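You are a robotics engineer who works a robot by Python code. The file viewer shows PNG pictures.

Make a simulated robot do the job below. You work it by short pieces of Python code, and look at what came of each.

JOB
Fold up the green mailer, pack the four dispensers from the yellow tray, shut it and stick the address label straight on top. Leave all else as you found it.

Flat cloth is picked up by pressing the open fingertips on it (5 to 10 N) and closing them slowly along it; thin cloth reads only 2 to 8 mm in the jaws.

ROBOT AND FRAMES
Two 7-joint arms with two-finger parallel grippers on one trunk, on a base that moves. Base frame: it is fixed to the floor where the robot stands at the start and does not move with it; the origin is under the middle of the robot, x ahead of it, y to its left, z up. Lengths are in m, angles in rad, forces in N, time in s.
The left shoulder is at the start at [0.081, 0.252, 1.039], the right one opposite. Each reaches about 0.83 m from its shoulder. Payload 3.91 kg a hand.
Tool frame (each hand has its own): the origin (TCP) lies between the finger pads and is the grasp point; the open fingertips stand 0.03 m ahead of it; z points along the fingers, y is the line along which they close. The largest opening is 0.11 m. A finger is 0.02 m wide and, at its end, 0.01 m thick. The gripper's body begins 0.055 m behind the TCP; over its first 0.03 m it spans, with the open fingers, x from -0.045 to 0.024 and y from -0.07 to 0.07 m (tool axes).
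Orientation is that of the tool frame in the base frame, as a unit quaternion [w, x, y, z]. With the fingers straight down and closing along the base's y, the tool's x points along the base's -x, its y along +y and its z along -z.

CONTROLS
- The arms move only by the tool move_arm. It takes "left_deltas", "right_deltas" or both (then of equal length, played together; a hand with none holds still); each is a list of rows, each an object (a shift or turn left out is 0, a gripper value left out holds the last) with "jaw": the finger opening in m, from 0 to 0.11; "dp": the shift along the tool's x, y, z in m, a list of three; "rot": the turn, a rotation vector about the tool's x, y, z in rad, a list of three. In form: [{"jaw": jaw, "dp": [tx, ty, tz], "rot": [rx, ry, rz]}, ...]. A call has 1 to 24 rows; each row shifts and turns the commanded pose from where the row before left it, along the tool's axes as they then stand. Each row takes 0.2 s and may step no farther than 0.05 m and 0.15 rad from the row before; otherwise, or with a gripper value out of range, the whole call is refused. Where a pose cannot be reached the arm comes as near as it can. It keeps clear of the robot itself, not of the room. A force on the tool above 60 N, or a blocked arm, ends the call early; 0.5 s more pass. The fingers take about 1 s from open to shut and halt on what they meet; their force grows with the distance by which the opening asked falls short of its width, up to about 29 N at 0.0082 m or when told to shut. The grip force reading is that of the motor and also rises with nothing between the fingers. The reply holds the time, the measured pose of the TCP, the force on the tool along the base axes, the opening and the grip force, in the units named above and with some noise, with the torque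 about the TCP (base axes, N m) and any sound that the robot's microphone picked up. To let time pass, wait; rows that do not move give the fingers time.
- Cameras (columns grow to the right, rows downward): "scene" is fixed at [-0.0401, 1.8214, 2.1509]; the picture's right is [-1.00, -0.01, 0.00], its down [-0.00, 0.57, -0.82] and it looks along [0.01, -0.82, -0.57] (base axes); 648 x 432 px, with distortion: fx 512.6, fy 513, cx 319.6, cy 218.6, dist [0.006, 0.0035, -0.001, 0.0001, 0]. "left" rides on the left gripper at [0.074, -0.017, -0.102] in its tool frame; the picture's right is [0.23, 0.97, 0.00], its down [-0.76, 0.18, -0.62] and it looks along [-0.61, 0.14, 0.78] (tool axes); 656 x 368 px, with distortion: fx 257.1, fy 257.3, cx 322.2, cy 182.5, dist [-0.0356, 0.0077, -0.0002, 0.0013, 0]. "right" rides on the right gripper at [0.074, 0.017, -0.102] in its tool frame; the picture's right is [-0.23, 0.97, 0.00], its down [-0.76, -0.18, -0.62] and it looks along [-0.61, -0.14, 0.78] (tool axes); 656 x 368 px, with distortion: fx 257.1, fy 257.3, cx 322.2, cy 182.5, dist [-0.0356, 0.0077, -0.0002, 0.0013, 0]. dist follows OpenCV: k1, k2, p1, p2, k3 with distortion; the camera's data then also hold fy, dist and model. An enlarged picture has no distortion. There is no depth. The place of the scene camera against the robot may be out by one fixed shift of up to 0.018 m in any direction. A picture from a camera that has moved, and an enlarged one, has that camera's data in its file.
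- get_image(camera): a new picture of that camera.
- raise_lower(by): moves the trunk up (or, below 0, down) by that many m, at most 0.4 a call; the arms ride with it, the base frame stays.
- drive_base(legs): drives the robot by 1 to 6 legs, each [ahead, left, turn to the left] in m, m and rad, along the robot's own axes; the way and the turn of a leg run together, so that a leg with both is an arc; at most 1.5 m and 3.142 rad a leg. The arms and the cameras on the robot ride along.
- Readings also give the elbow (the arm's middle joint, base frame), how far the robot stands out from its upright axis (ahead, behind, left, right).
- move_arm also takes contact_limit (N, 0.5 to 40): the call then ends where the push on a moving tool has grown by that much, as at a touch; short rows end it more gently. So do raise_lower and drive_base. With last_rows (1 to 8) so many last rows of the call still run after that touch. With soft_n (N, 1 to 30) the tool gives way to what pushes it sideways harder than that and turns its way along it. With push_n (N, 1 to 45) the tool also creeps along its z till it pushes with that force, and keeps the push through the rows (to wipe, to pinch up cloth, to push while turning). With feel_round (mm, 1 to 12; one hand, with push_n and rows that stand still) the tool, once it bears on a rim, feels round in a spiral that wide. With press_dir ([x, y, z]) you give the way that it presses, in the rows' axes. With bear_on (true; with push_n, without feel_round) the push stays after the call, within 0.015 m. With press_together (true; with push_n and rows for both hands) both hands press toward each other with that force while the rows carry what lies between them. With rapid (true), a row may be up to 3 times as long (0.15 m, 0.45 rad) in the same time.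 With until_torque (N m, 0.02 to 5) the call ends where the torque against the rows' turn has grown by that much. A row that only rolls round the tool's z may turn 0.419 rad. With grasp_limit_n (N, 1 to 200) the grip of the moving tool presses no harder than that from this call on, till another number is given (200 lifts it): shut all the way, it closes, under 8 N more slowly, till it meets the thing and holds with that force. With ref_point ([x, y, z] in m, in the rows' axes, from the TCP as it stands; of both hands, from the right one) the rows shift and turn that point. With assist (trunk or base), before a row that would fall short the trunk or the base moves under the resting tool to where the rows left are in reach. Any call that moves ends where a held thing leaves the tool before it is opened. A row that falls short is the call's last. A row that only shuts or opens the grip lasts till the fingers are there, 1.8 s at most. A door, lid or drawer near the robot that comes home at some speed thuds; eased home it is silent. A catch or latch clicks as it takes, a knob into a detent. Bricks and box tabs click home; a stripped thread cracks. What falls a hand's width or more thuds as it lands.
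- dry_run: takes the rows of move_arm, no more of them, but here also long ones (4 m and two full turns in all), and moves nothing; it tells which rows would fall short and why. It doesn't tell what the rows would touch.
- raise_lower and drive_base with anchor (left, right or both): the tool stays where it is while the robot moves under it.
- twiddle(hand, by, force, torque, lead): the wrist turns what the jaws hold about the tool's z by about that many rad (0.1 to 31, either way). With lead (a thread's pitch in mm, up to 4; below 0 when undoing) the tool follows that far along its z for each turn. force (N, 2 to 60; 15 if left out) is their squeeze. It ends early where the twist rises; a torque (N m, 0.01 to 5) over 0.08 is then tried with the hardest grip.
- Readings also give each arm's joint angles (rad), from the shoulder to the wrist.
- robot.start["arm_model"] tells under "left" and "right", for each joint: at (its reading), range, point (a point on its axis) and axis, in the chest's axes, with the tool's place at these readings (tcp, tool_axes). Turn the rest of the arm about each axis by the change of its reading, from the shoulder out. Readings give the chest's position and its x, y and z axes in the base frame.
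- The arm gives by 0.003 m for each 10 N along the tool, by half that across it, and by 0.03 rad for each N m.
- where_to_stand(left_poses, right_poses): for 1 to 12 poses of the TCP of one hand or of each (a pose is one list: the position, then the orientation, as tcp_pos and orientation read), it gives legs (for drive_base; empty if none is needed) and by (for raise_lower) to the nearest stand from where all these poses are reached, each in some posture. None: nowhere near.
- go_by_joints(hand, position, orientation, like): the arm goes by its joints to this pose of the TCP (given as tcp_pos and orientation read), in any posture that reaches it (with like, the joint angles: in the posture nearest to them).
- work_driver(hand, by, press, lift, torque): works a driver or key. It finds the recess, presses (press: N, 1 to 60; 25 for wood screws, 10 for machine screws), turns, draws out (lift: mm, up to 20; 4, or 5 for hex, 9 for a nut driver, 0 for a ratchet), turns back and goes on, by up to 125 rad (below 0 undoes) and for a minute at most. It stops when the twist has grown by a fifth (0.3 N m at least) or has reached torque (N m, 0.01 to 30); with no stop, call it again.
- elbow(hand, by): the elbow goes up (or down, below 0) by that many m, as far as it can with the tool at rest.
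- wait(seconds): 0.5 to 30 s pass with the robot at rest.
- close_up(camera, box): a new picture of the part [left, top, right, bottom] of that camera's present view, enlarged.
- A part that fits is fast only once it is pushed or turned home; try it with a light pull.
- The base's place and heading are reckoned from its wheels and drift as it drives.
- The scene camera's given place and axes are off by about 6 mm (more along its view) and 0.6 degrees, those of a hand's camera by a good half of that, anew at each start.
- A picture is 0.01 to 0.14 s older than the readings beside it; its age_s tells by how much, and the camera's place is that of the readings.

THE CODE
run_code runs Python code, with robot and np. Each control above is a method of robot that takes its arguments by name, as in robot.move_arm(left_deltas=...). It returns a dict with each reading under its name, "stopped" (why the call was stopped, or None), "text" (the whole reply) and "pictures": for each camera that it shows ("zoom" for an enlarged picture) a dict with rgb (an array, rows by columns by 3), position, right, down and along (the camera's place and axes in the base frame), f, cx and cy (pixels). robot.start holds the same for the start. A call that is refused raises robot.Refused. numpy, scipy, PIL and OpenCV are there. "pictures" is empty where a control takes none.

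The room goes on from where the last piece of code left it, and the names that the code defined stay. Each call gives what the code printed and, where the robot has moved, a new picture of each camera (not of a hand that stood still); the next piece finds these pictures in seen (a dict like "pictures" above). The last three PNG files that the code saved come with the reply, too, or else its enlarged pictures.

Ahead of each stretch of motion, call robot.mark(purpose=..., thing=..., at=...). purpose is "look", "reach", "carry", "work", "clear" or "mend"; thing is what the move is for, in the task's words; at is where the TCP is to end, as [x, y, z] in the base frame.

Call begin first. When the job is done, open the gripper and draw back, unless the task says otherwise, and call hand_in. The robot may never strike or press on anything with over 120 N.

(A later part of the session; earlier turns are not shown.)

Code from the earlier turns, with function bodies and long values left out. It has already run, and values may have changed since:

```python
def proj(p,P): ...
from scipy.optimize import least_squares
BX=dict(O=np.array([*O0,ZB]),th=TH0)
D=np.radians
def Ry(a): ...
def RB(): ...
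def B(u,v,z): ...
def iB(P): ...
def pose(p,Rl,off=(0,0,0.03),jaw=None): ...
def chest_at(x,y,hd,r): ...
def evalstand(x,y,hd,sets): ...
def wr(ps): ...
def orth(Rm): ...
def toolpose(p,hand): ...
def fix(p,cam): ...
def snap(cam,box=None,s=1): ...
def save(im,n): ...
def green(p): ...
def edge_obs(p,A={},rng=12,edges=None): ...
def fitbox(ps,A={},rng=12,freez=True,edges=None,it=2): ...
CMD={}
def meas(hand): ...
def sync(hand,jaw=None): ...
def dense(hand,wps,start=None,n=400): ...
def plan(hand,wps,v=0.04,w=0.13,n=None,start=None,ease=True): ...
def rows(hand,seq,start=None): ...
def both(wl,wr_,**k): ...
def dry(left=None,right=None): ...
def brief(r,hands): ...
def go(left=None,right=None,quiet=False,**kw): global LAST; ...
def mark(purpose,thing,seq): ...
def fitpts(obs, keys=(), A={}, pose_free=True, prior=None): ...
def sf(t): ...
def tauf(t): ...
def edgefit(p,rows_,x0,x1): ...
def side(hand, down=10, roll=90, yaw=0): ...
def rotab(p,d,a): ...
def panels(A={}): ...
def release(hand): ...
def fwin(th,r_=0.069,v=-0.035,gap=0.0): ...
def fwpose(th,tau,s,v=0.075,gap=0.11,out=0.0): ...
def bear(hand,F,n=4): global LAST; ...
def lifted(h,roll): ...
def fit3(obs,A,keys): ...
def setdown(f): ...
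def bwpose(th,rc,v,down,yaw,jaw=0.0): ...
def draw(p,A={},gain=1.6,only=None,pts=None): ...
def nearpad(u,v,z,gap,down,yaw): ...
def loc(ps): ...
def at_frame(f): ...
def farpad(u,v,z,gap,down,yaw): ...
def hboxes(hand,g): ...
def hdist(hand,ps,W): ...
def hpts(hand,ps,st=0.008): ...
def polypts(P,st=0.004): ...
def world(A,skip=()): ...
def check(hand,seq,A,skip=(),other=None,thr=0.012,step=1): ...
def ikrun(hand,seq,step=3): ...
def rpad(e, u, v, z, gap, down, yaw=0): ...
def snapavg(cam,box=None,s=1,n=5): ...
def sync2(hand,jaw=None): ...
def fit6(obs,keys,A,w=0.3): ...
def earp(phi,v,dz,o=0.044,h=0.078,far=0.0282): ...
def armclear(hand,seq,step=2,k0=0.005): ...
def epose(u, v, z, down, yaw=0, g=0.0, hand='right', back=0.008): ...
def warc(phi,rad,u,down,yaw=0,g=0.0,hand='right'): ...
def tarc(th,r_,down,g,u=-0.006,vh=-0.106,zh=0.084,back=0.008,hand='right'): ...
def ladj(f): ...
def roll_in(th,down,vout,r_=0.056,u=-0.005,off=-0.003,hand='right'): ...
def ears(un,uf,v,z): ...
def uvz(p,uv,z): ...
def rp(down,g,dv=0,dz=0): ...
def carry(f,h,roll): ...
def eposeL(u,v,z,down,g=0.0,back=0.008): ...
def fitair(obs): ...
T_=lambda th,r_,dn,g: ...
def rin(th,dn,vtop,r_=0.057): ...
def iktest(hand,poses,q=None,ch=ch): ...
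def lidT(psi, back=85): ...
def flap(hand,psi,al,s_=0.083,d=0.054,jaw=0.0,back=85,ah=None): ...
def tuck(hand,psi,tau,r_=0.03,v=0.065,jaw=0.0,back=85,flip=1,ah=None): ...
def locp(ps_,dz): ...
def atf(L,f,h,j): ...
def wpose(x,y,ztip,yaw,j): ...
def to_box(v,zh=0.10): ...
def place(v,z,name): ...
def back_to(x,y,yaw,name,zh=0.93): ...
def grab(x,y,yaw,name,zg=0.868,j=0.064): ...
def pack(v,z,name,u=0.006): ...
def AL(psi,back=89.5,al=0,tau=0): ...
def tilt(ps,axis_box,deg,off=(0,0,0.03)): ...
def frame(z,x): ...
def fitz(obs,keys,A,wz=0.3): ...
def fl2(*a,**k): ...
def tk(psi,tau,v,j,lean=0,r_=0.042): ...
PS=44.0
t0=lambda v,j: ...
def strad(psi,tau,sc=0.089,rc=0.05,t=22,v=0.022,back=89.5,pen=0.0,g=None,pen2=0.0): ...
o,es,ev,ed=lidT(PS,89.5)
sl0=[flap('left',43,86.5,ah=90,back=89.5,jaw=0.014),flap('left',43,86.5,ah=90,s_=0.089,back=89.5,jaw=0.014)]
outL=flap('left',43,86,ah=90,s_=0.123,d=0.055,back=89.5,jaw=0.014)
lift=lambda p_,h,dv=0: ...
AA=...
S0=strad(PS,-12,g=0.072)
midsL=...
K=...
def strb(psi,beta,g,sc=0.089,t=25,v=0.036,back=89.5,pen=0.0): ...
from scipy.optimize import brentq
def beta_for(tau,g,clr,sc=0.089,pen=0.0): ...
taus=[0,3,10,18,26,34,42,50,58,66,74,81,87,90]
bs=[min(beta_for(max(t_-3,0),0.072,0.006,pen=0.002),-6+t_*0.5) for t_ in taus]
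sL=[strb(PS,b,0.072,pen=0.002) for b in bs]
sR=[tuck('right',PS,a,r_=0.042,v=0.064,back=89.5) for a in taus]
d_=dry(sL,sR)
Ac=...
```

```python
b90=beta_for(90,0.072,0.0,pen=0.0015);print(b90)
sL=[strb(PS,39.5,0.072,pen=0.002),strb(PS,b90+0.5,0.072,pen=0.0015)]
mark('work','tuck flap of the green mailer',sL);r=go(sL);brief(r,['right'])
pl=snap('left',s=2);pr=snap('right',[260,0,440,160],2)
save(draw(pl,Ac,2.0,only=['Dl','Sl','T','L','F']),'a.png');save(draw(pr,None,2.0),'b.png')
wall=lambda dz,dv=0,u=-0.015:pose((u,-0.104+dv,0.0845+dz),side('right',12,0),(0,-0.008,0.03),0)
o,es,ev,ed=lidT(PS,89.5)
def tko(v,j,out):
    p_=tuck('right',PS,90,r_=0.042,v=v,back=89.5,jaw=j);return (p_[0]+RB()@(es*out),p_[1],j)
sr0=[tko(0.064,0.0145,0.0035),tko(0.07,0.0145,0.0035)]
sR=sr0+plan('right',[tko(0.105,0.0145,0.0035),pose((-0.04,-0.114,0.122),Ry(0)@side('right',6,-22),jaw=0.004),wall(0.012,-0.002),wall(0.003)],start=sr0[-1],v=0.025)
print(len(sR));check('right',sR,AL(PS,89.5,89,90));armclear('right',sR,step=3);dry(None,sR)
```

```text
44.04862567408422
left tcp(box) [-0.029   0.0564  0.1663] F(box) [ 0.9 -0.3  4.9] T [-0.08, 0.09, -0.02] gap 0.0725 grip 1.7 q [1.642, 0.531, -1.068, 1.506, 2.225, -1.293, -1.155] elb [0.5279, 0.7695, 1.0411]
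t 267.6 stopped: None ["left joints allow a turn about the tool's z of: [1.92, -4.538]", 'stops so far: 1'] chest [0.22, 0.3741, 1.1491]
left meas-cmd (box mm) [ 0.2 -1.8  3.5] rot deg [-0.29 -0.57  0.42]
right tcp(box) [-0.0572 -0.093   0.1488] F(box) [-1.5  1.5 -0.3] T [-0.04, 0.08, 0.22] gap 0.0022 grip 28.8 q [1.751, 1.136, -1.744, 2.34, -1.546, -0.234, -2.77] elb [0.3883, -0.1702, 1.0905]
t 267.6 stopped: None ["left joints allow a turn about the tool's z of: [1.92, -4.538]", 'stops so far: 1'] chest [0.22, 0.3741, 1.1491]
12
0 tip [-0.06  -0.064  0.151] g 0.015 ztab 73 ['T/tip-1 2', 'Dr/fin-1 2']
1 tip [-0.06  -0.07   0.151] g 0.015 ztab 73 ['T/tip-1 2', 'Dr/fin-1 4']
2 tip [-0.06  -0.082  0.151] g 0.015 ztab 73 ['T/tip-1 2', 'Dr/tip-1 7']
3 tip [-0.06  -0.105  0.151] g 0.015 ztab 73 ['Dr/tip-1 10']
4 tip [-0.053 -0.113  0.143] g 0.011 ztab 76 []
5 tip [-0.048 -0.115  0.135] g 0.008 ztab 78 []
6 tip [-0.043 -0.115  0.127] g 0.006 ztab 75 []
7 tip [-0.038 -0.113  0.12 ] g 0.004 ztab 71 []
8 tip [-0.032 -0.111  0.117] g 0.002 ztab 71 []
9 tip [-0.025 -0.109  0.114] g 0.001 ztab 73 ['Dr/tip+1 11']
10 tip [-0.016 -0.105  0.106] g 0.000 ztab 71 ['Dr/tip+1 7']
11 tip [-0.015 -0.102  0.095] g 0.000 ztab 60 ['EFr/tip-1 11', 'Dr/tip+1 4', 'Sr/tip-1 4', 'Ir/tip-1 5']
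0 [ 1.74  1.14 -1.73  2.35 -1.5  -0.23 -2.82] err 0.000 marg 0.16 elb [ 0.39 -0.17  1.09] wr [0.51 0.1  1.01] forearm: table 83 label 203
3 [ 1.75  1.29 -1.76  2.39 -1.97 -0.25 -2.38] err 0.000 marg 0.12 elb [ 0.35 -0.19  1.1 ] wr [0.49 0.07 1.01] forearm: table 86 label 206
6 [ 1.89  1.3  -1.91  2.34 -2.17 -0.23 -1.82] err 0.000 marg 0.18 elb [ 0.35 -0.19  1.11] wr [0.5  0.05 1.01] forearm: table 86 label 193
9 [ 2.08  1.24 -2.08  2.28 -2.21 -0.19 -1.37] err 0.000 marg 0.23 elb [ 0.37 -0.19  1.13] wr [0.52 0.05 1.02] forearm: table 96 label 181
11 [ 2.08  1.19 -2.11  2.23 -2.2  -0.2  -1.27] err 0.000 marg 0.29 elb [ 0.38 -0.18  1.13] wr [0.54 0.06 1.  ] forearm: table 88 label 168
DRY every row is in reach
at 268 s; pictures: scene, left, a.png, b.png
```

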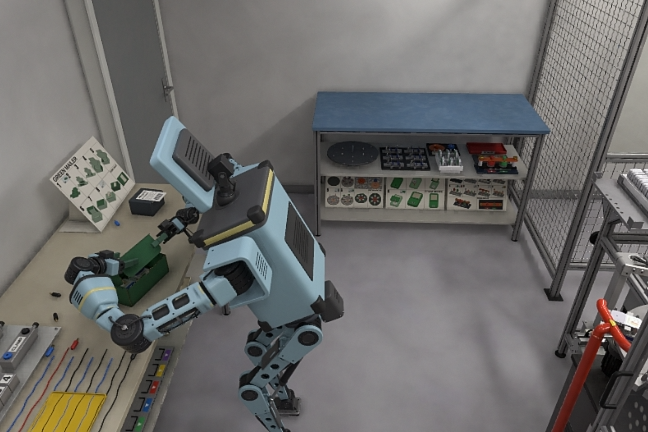

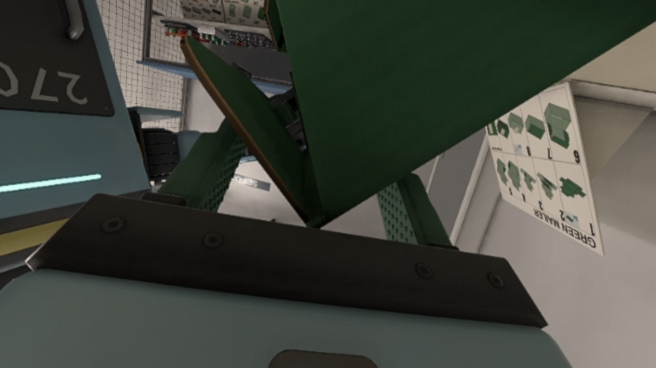

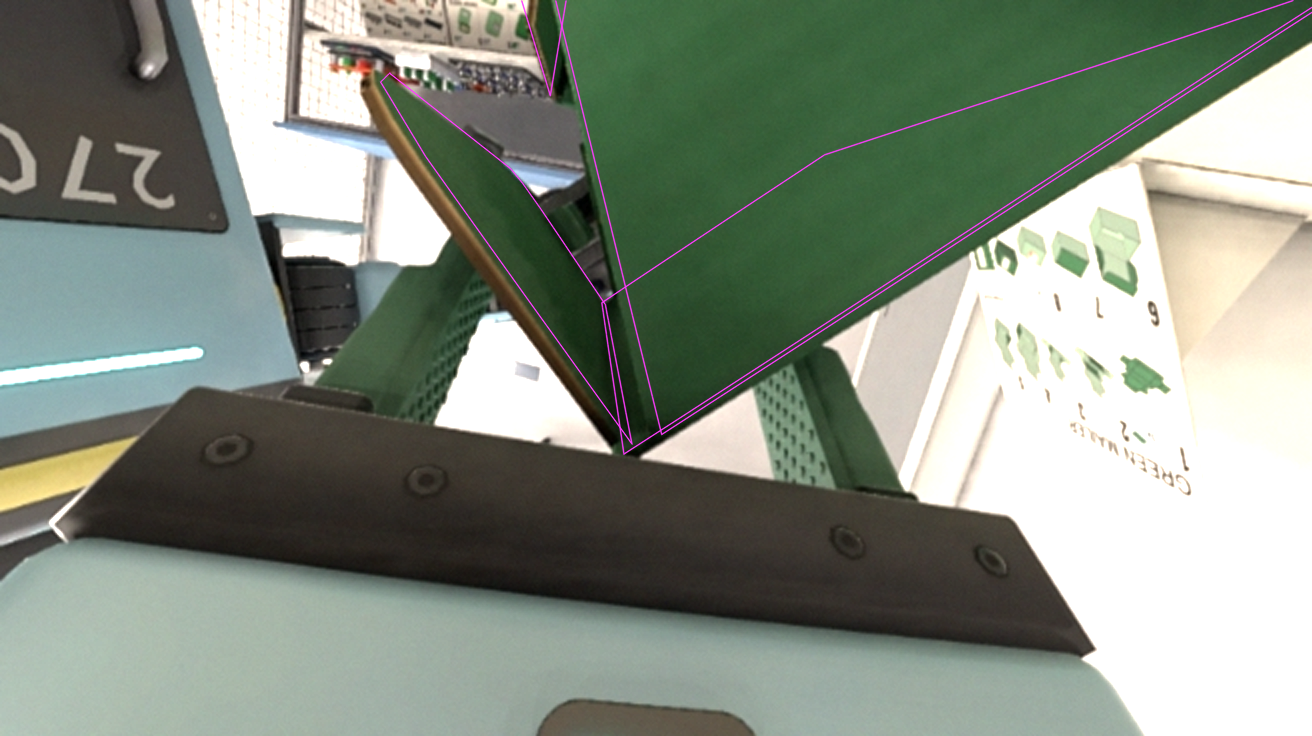

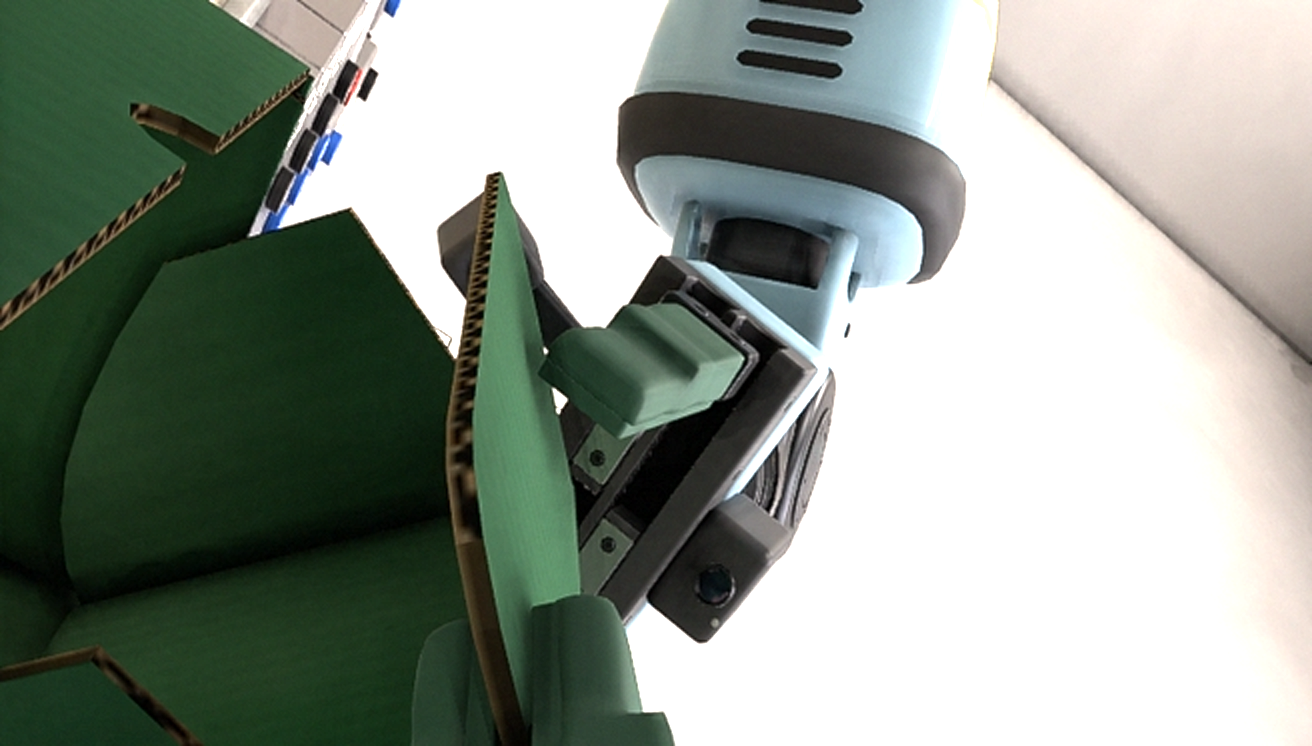

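```python
mark('reach','right side wall of the green mailer',[wall(0)]);r=go(None,sR);brief(r,['left'])
pl=snap('left',s=2);pr=snap('right',s=2);ps=snap('scene',[70,210,210,320],2)
save(draw(pl,Ac,2.0,only=['Dl','Sl','T','L','F']),'a.png');save(draw(pr,Ac,2.0,only=['Dr','Sr','Ir','T','L','F']),'b.png');save(draw(ps,Ac,1.5,only=['L','T','Dl','Dr','Sl']),'c.png')
```

```text
right tcp(box) [-0.0156 -0.1331  0.1005] F(box) [-0.1  0.7 -0.7] T [0.01, 0.03, -0.03] gap 0.0002 grip 23.1 q [2.194, 1.164, -2.246, 2.232, -2.046, -0.248, -1.393] elb [0.3899, -0.1768, 1.1453]
t 270.3 stopped: None ["right joints allow a turn about the tool's z of: [4.538, -2.269]", 'stops so far: 1'] chest [0.2204, 0.3743, 1.1483]
right meas-cmd (box mm) [-0.4 -2.3 -1.2] rot deg [ 0.09  0.56 -0.08]
left tcp(box) [-0.0291  0.0565  0.1646] F(box) [-1.6 -0.3  1.8] T [-0.06, 0.01, 0.0] gap 0.0726 grip 2.0 q [1.648, 0.531, -1.066, 1.506, 2.225, -1.297, -1.152] elb [0.529, 0.7653, 1.0357]
t 270.3 stopped: None ["right joints allow a turn about the tool's z of: [4.538, -2.269]", 'stops so far: 1'] chest [0.2204, 0.3743, 1.1483]
at 270 s; pictures: scene, right, a.png, b.png, c.png
```

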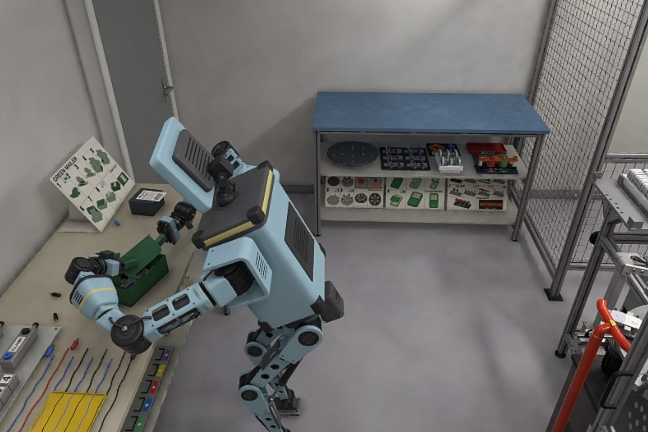

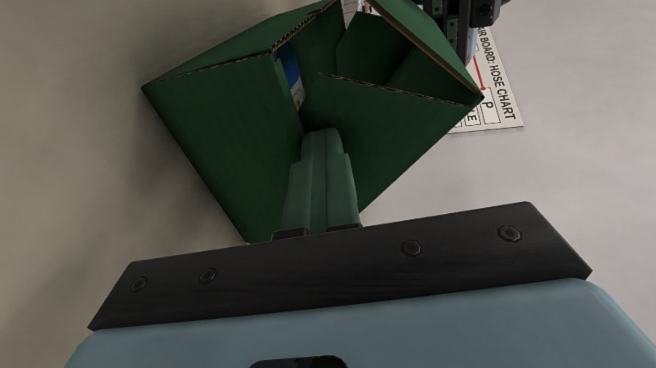

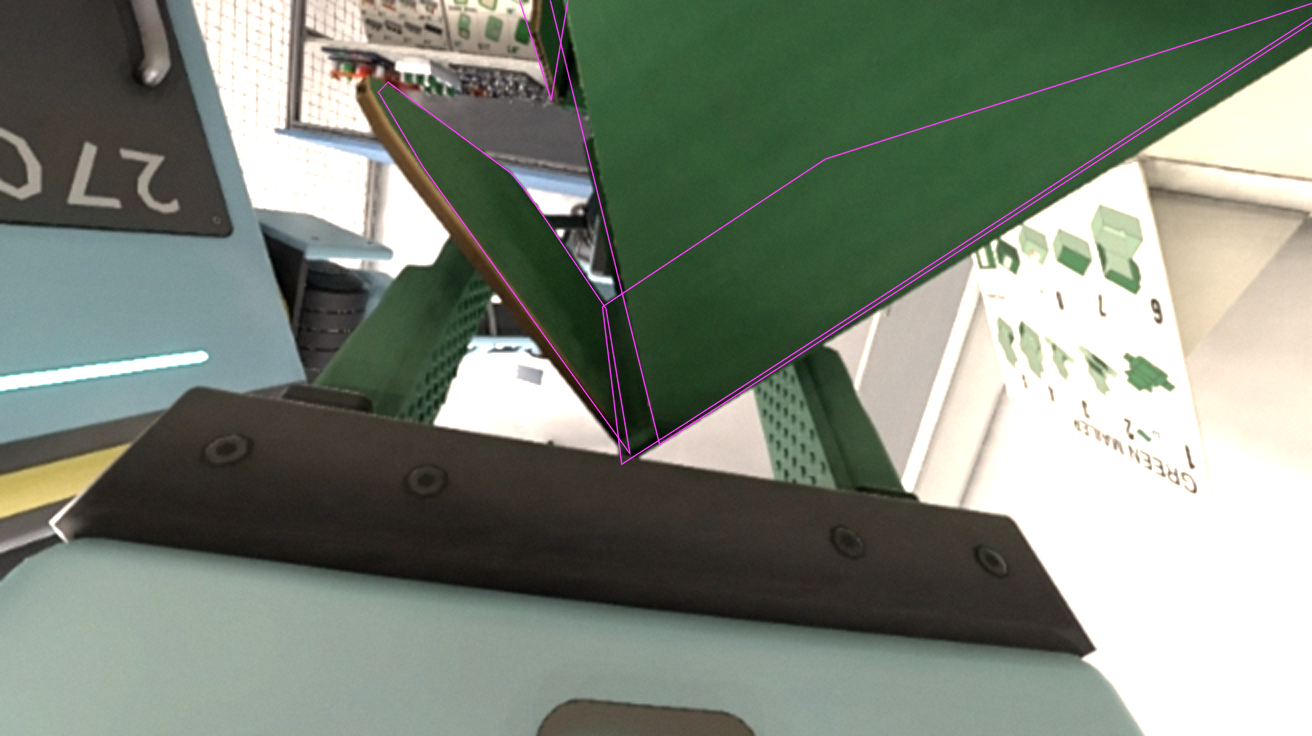

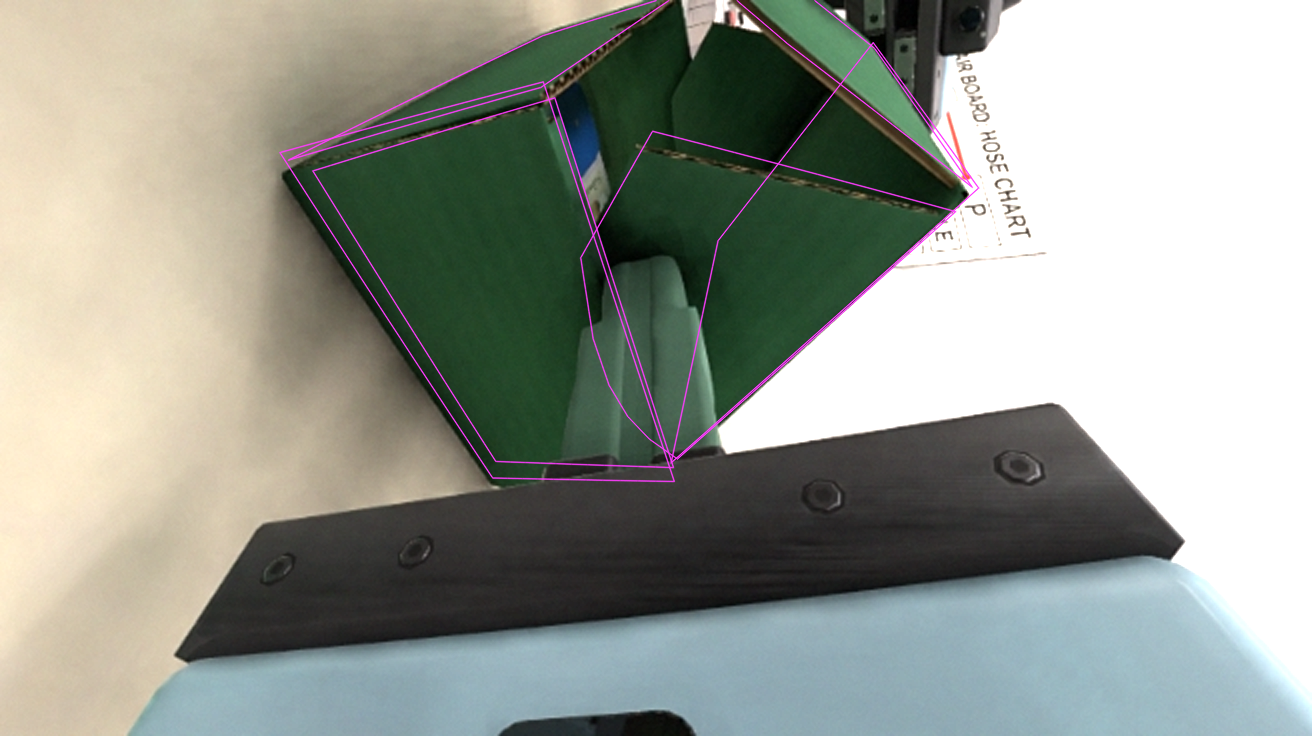

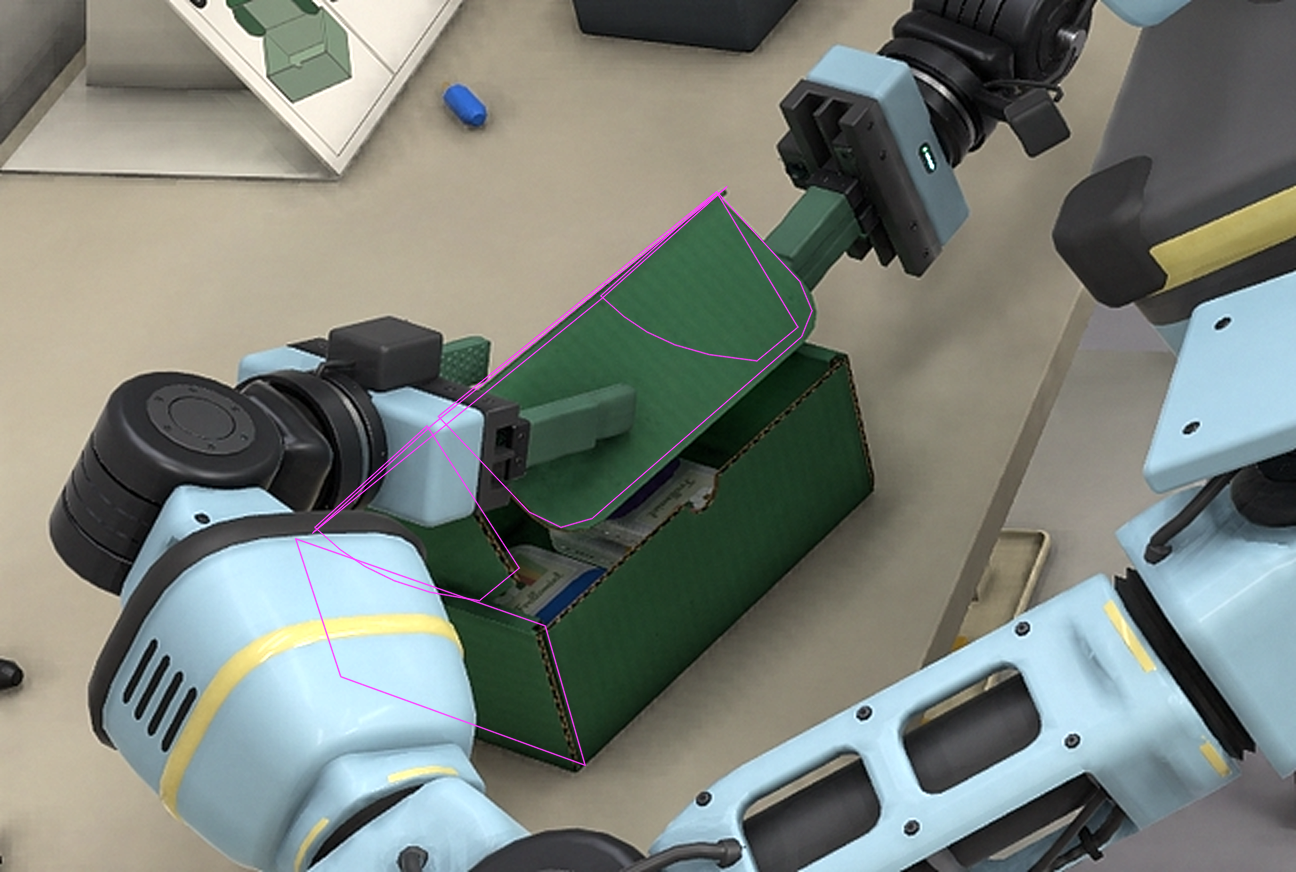

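```python
mark('work','green mailer',[wall(0)]);r=bear('right',11,n=3)
prz=snap('right',[130,0,510,240],2);pl=snap('left',s=2);ps=snap('scene',[85,215,185,315],2)
save(draw(prz,None,2.0),'b.png');save(draw(ps,None,1.6),'c.png')
Pn=panels(Ac)
for p_,nm in((prz,'r'),(ps,'s'),(pl,'l')):
    for k,i in[('Dr',6),('Dr',7),('Dl',6),('Dl',7),('F',2),('F',3),('Sl',0),('Sl',3),('Sr',0),('Sr',1),('Sr',3),('T',0),('T',4)]:print(nm,k,i,Pn[k][i].round(4),proj(p_,B(*Pn[k][i]))[0].round(0))
```

```text
right tcp(box) [-0.0156 -0.1319  0.0975] F(box) [-1.2 -2.1 10.5] T [0.24, -0.1, 0.02] gap 0.0002 grip 23.1 q [2.164, 1.159, -2.234, 2.222, -2.044, -0.267, -1.412] elb [0.3888, -0.1753, 1.1405]
t 271.1 stopped: None ["right joints allow a turn about the tool's z of: [4.538, -2.269]", 'stops so far: 1'] chest [0.2193, 0.374, 1.1476]
r Dr 6 [-0.0551 -0.0958  0.1032] [688. 204.]
r Dr 7 [-0.0231 -0.0958  0.1738] [1156.  326.]
r Dl 6 [-0.0551  0.0958  0.1032] [781.  37.]
r Dl 7 [-0.0231  0.0958  0.1738] [1001.   93.]
r F 2 [-0.0717  0.1042  0.0818] [715.  -7.]
r F 3 [-0.0717 -0.1042  0.0818] [516. 133.]
r Sl 0 [-0.0728  0.1052 -0.0013] [502.  50.]
r Sl 3 [-0.0728  0.1052  0.0832] [719. -12.]
r Sr 0 [-0.0728 -0.1052 -0.0013] [ 95. 232.]
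r Sr 1 [ 0.0728 -0.1052 -0.0013] [434. 741.]
r Sr 3 [-0.0728 -0.1052  0.0832] [520. 124.]
r T 0 [-0.0272 -0.092   0.1778] [1182.  287.]
r T 4 [-0.0807  0.072   0.1224] [827. -71.]
s Dr 6 [-0.0551 -0.0958  0.1032] [856. 315.]
s Dr 7 [-0.0231 -0.0958  0.1738] [767. 167.]
s Dl 6 [-0.0551  0.0958  0.1032] [550. 580.]
s Dl 7 [-0.0231  0.0958  0.1738] [448. 424.]
s F 2 [-0.0717  0.1042  0.0818] [579. 644.]
s F 3 [-0.0717 -0.1042  0.0818] [908. 353.]
s Sl 0 [-0.0728  0.1052 -0.0013] [622. 797.]
s Sl 3 [-0.0728  0.1052  0.0832] [578. 644.]
s Sr 0 [-0.0728 -0.1052 -0.0013] [944. 497.]
s Sr 1 [ 0.0728 -0.1052 -0.0013] [687. 415.]
s Sr 3 [-0.0728 -0.1052  0.0832] [911. 349.]
s T 0 [-0.0272 -0.092   0.1778] [767. 166.]
s T 4 [-0.0807  0.072   0.1224] [630. 526.]
l Dr 6 [-0.0551 -0.0958  0.1032] [576. 149.]
l Dr 7 [-0.0231 -0.0958  0.1738] [614. 302.]
l Dl 6 [-0.0551  0.0958  0.1032] [532. -78.]
l Dl 7 [-0.0231  0.0958  0.1738] [659. 444.]
l F 2 [-0.0717  0.1042  0.0818] [ 394. -402.]
l F 3 [-0.0717 -0.1042  0.0818] [551. 100.]
l Sl 0 [-0.0728  0.1052 -0.0013] [  -262. -12461.]
l Sl 3 [-0.0728  0.1052  0.0832] [ 378. -400.]
l Sr 0 [-0.0728 -0.1052 -0.0013] [577. -87.]
l Sr 1 [ 0.0728 -0.1052 -0.0013] [863.  -5.]
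l Sr 3 [-0.0728 -0.1052  0.0832] [548. 103.]
l T 0 [-0.0272 -0.092   0.1778] [605. 309.]
l T 4 [-0.0807  0.072   0.1224] [388.  82.]
at 271 s; pictures: scene, right, b.png, c.png
```

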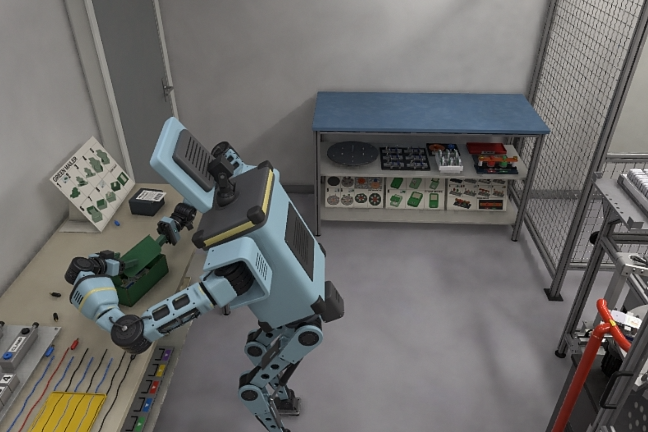

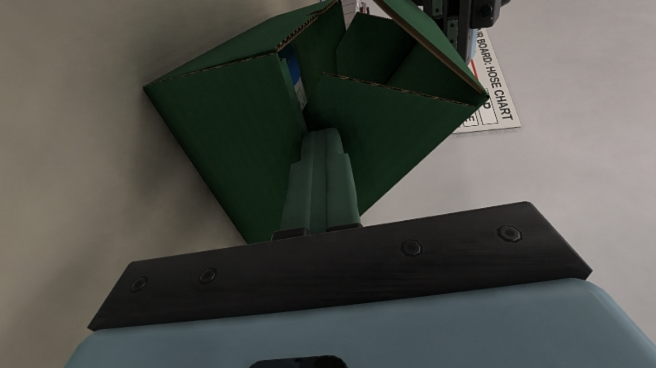

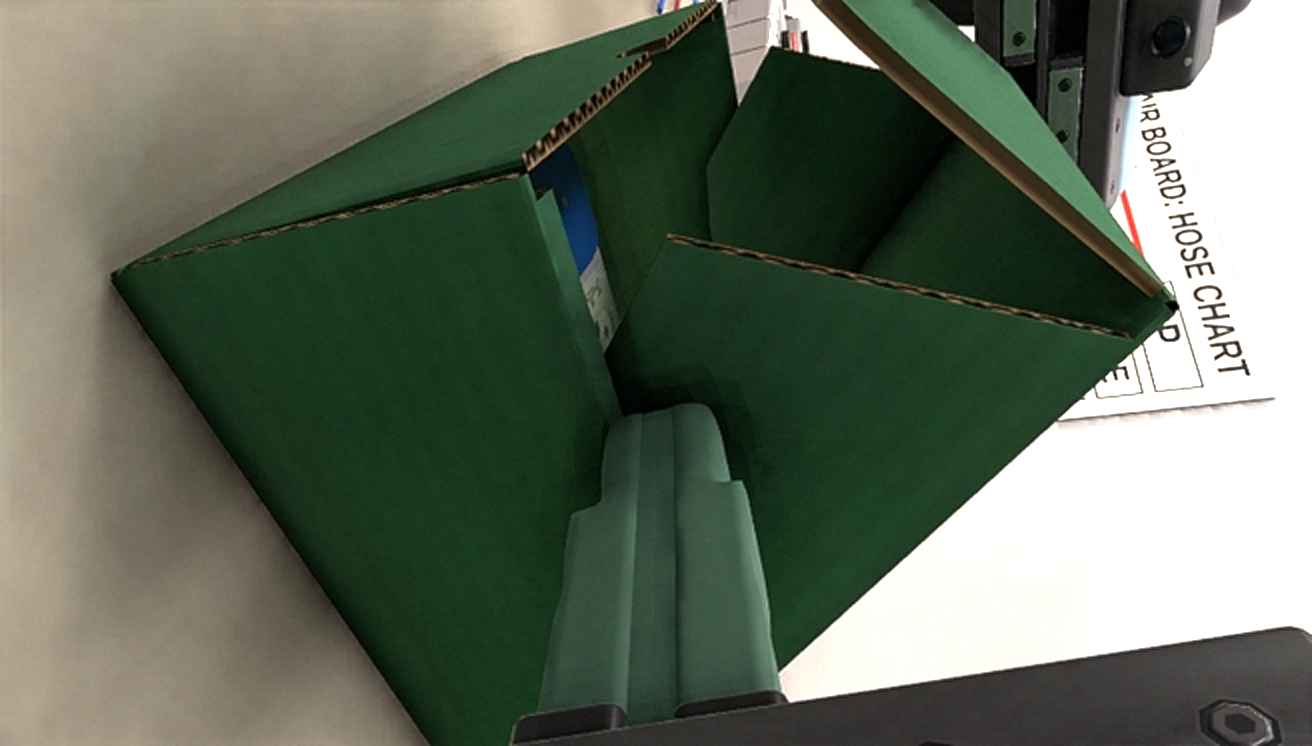

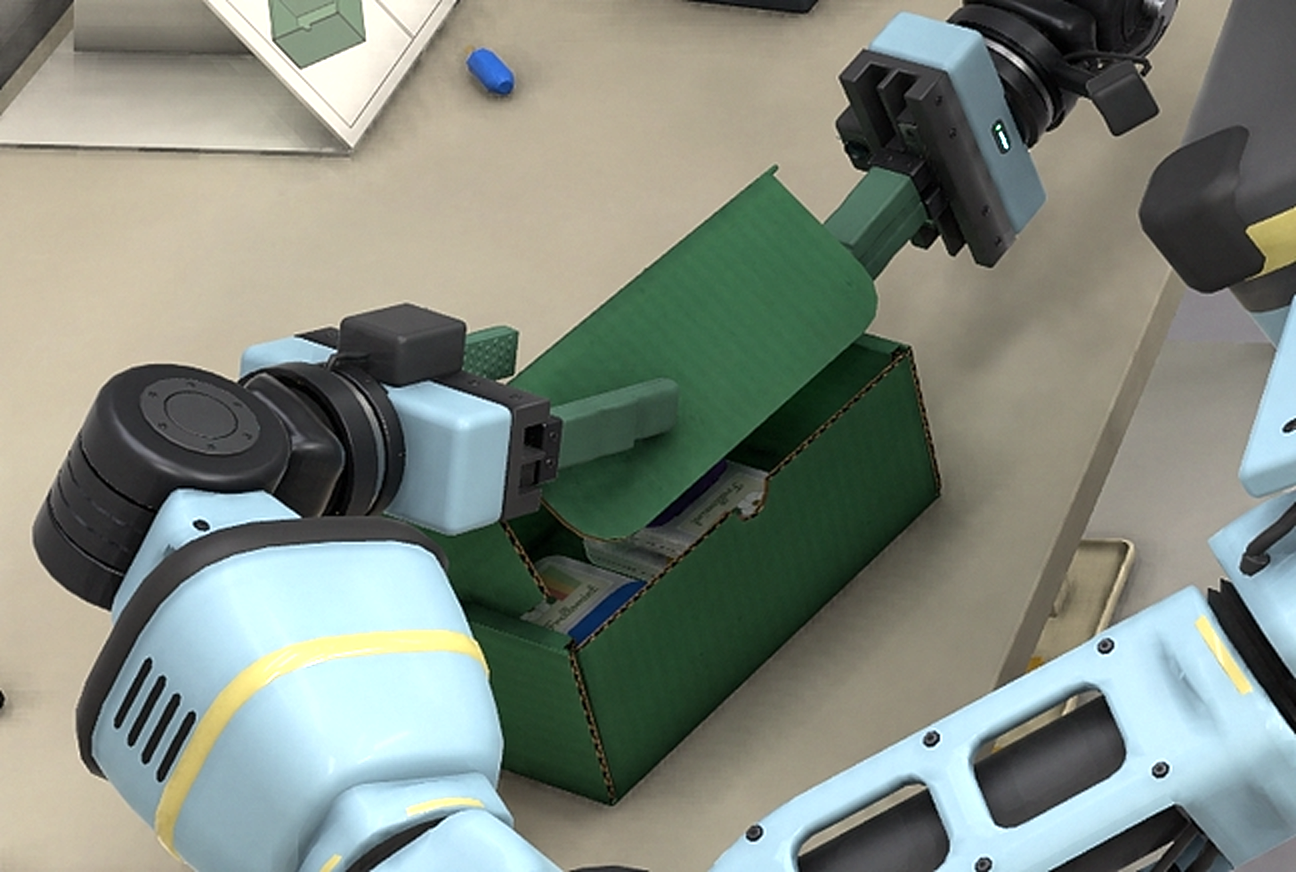

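```python
o,es,ev,ed=lidT(PS,89.5);P1=o+es*0.089-ed*(0.00125-0.0015);P2=P1+0.072*(es*np.cos(D(b90+0.5))+ed*np.sin(D(b90+0.5)))
sh=np.array([0.0035,0,0]);BX['O']=BX['O']+RB()@sh;P1-=sh;P2-=sh
def ff(x):
    psi,tau,sc,rc=x;o,es,ev,ed=lidT(psi,89.5);F_=es*np.cos(D(tau))+ed*np.sin(D(tau));Nin=-es*np.sin(D(tau))+ed*np.cos(D(tau))
    return np.r_[(o+es*sc-ed*0.00025-P1)[[0,2]],(o+es*0.1395+F_*rc-Nin*0.00025-P2)[[0,2]]]*1000
x=least_squares(ff,[43,88,0.09,0.05]).x;print(x);SC,RC=x[2:]
st=lambda psi,tau:strad(psi,tau,sc=SC,rc=RC,pen=0.001,pen2=0.001)
def tip_of(psi,tau,back=89.5):
    o,es,ev,ed=lidT(psi,back);return o+es*0.1395+0.077*(es*np.cos(D(tau))+ed*np.sin(D(tau)))
prof=[(42,93),(40.5,99),(39,105),(37.3,111),(36,111)]
sL=[st(*p_) for p_ in prof];print([round(s_[2],4) for s_ in sL],[tip_of(*p_).round(4) for p_ in prof])
check('left',sL,lambda i:AL(prof[i][0],89.5,89,prof[i][1]));dry(sL)
```

```text
[42.1654 84.4665  0.0916  0.0488]
[np.float64(0.067), np.float64(0.0632), np.float64(0.0593), np.float64(0.0552), np.float64(0.0552)] [array([-0.0799,  0.    ,  0.1153]), array([-0.0741,  0.    ,  0.1067]), array([-0.0675,  0.    ,  0.0992]), array([-0.0604,  0.    ,  0.0924]), array([-0.0606,  0.    ,  0.0894])]
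0 tip [-0.03   0.031  0.148] g 0.067 ztab 101 ['L/tip+1 1', 'T/tip-1 1']
1 tip [-0.03   0.031  0.144] g 0.063 ztab 94 ['L/tip+1 1', 'T/tip-1 1', 'Dl/car 12']
2 tip [-0.029  0.031  0.14 ] g 0.059 ztab 88 ['L/tip+1 1', 'T/tip-1 1', 'Dl/car 11']
3 tip [-0.029  0.031  0.136] g 0.055 ztab 82 ['L/tip+1 1', 'T/tip-1 1', 'Dl/car 11']
4 tip [-0.03   0.031  0.133] g 0.055 ztab 79 ['L/tip+1 1', 'T/tip-1 1', 'Dl/car 11']
DRY every row is in reach
at 271 s; pictures: scene
```

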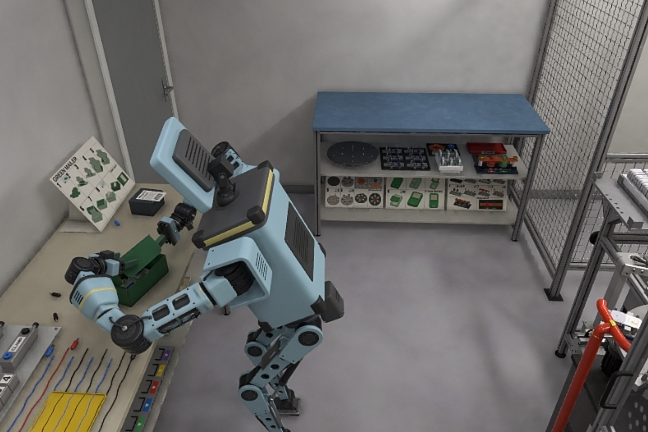

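```python
mark('work','tuck flap of the green mailer',sL);r=go(sL);brief(r,['right'])
Ac=AL(36,89.5,89,111)
pl=snap('left',s=2);prz=snap('right',[130,0,510,240],2);ps=snap('scene',[85,215,185,315],2)
save(draw(pl,Ac,2.0,only=['Dl','Sl','T','L','F']),'a.png');save(draw(prz,Ac,2.0,only=['Dr','T','F']),'b.png');save(draw(ps,Ac,1.5,only=['T','F']),'c.png')
```

```text
left tcp(box) [-0.0371  0.0552  0.1454] F(box) [-2.4 -0.6  2.6] T [-0.02, 0.13, -0.04] gap 0.0557 grip 0.4 q [1.527, 0.585, -1.009, 1.627, 2.122, -1.147, -1.428] elb [0.5048, 0.7864, 1.0122]
t 272.6 stopped: None ["left joints allow a turn about the tool's z of: [1.571, -4.887]", 'stops so far: 1'] chest [0.2191, 0.3749, 1.1503]
left meas-cmd (box mm) [-1.7 -1.3 -1. ] rot deg [-0.39 -0.11 -0.07]
right tcp(box) [-0.0191 -0.1318  0.0973] F(box) [ 1.8 -0.7 11.2] T [0.27, -0.12, -0.04] gap 0.0002 grip 22.2 q [2.149, 1.159, -2.227, 2.218, -2.037, -0.272, -1.428] elb [0.3888, -0.1753, 1.1405]
t 272.6 stopped: None ["left joints allow a turn about the tool's z of: [1.571, -4.887]", 'stops so far: 1'] chest [0.2191, 0.3749, 1.1503]
at 273 s; pictures: scene, left, a.png, b.png, c.png
```

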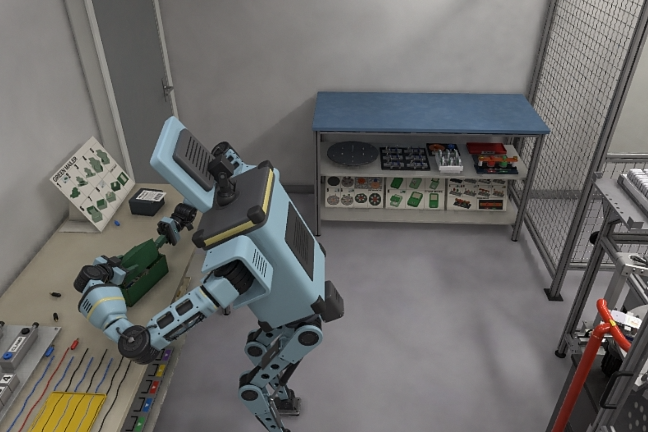

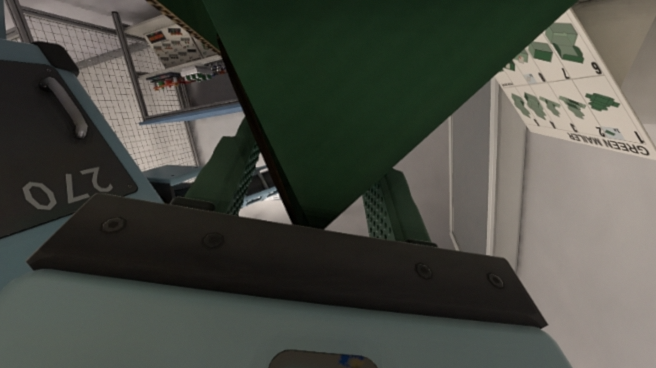

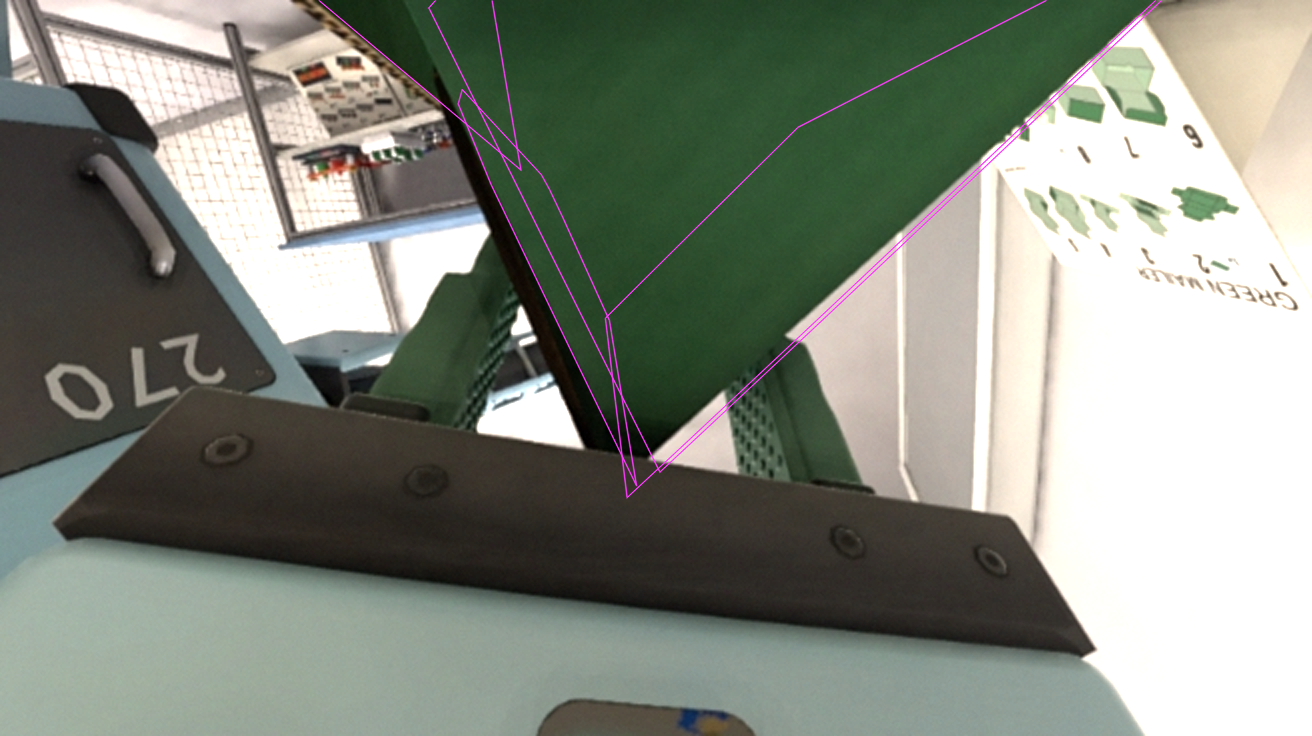

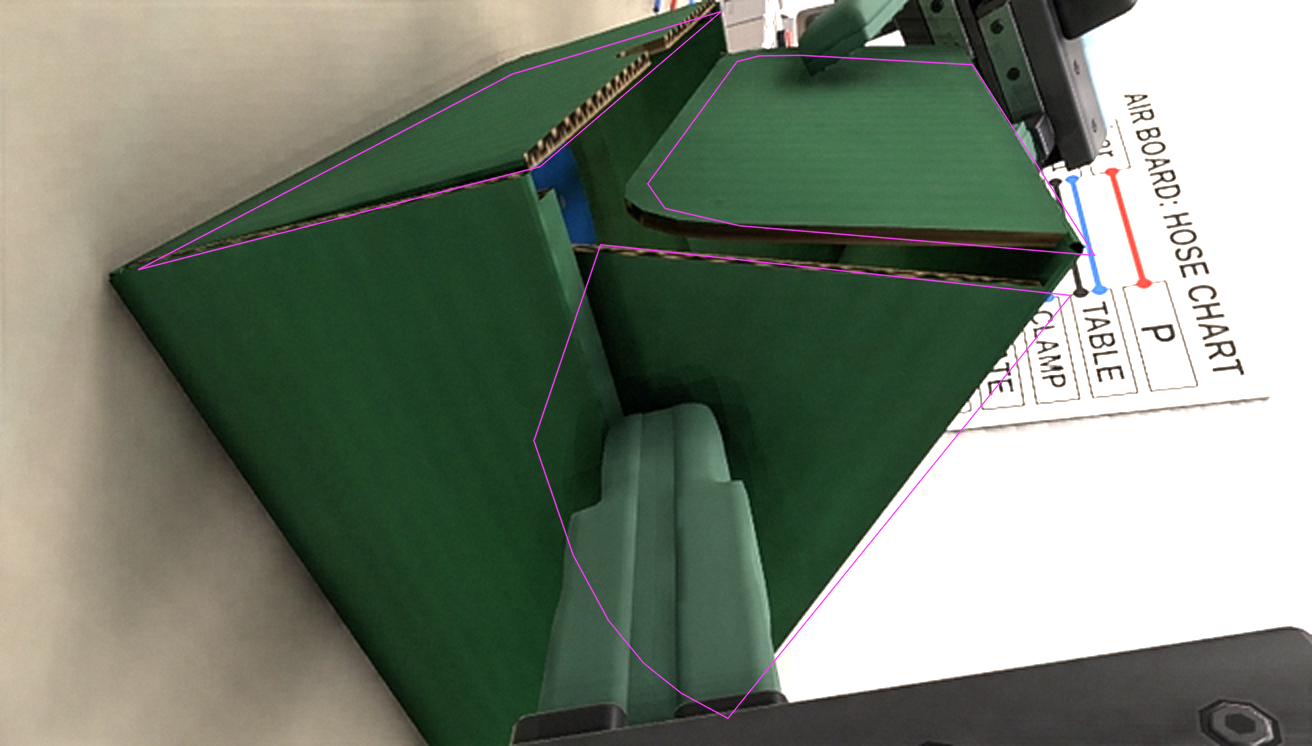

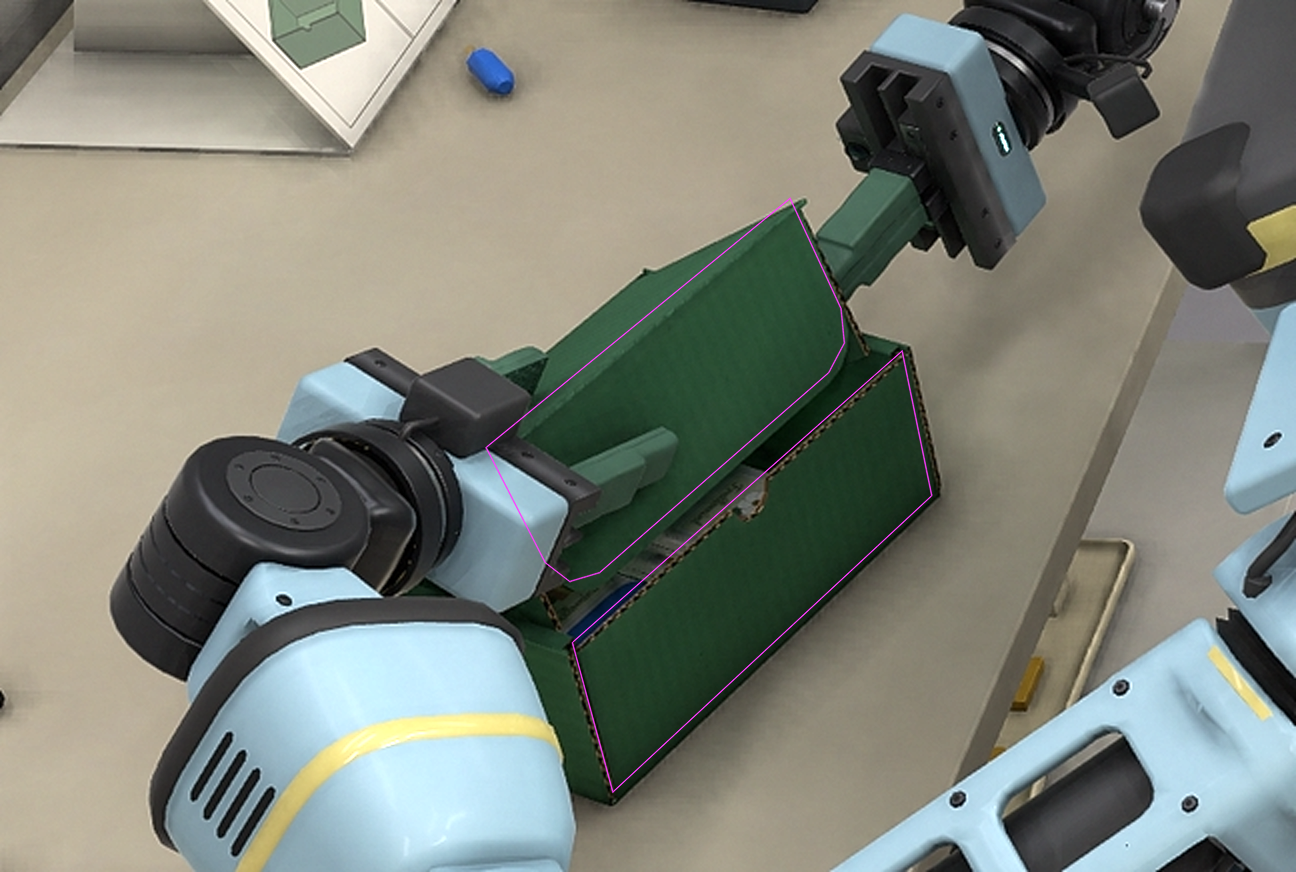

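```python
sL=[st(34,110),st(31.5,109),st(29.8,108.5)]
sL=[(a,b,CMD['left'][2]) for a,b,c in sL]
check('left',sL,lambda i:AL([32,29.5,27.8][i],89.5,89,107))
mark('work','lid of the green mailer',[strb(0,-8,0.064,sc=SC)]);r=go(sL);brief(r,['right'])
Ac=AL(28,89.5,89,107)
pl=snap('left',s=2);prz=snap('right',[130,0,510,240],2);ps=snap('scene',[85,215,185,315],2)
save(draw(prz,Ac,2.0,only=['Dr','T','F']),'b.png');save(draw(ps,None,1.5),'c.png')
```

```text
0 tip [-0.032  0.031  0.13 ] g 0.055 ztab 75 ['L/tip+1 4', 'T/tip-1 -1', 'Dl/car 12']
1 tip [-0.035  0.031  0.125] g 0.055 ztab 70 ['L/tip+1 3', 'T/tip-1 -1', 'Dl/car 12']
2 tip [-0.036  0.031  0.122] g 0.055 ztab 66 ['L/tip+1 3', 'T/tip-1 -0', 'Dl/car 12']
left tcp(box) [-0.0431  0.0559  0.1347] F(box) [-2.2  0.3  4. ] T [-0.11, 0.0, -0.08] gap 0.0561 grip 2.6 q [1.475, 0.607, -0.988, 1.672, 2.094, -1.103, -1.51] elb [0.4952, 0.7923, 1.0023]
t 273.6 stopped: None ["left joints allow a turn about the tool's z of: [1.571, -4.887]", 'stops so far: 1'] chest [0.219, 0.3748, 1.1503]
left meas-cmd (box mm) [-0. -2.  0.] rot deg [-0.31 -0.38 -0.2 ]
right tcp(box) [-0.0192 -0.1319  0.0973] F(box) [ 1.2 -1.9 11.1] T [0.28, -0.15, -0.01] gap 0.0002 grip 22.5 q [2.149, 1.159, -2.227, 2.218, -2.037, -0.272, -1.428] elb [0.3888, -0.1753, 1.1405]
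t 273.6 stopped: None ["left joints allow a turn about the tool's z of: [1.571, -4.887]", 'stops so far: 1'] chest [0.219, 0.3748, 1.1503]
at 274 s; pictures: scene, left, b.png, c.png
```

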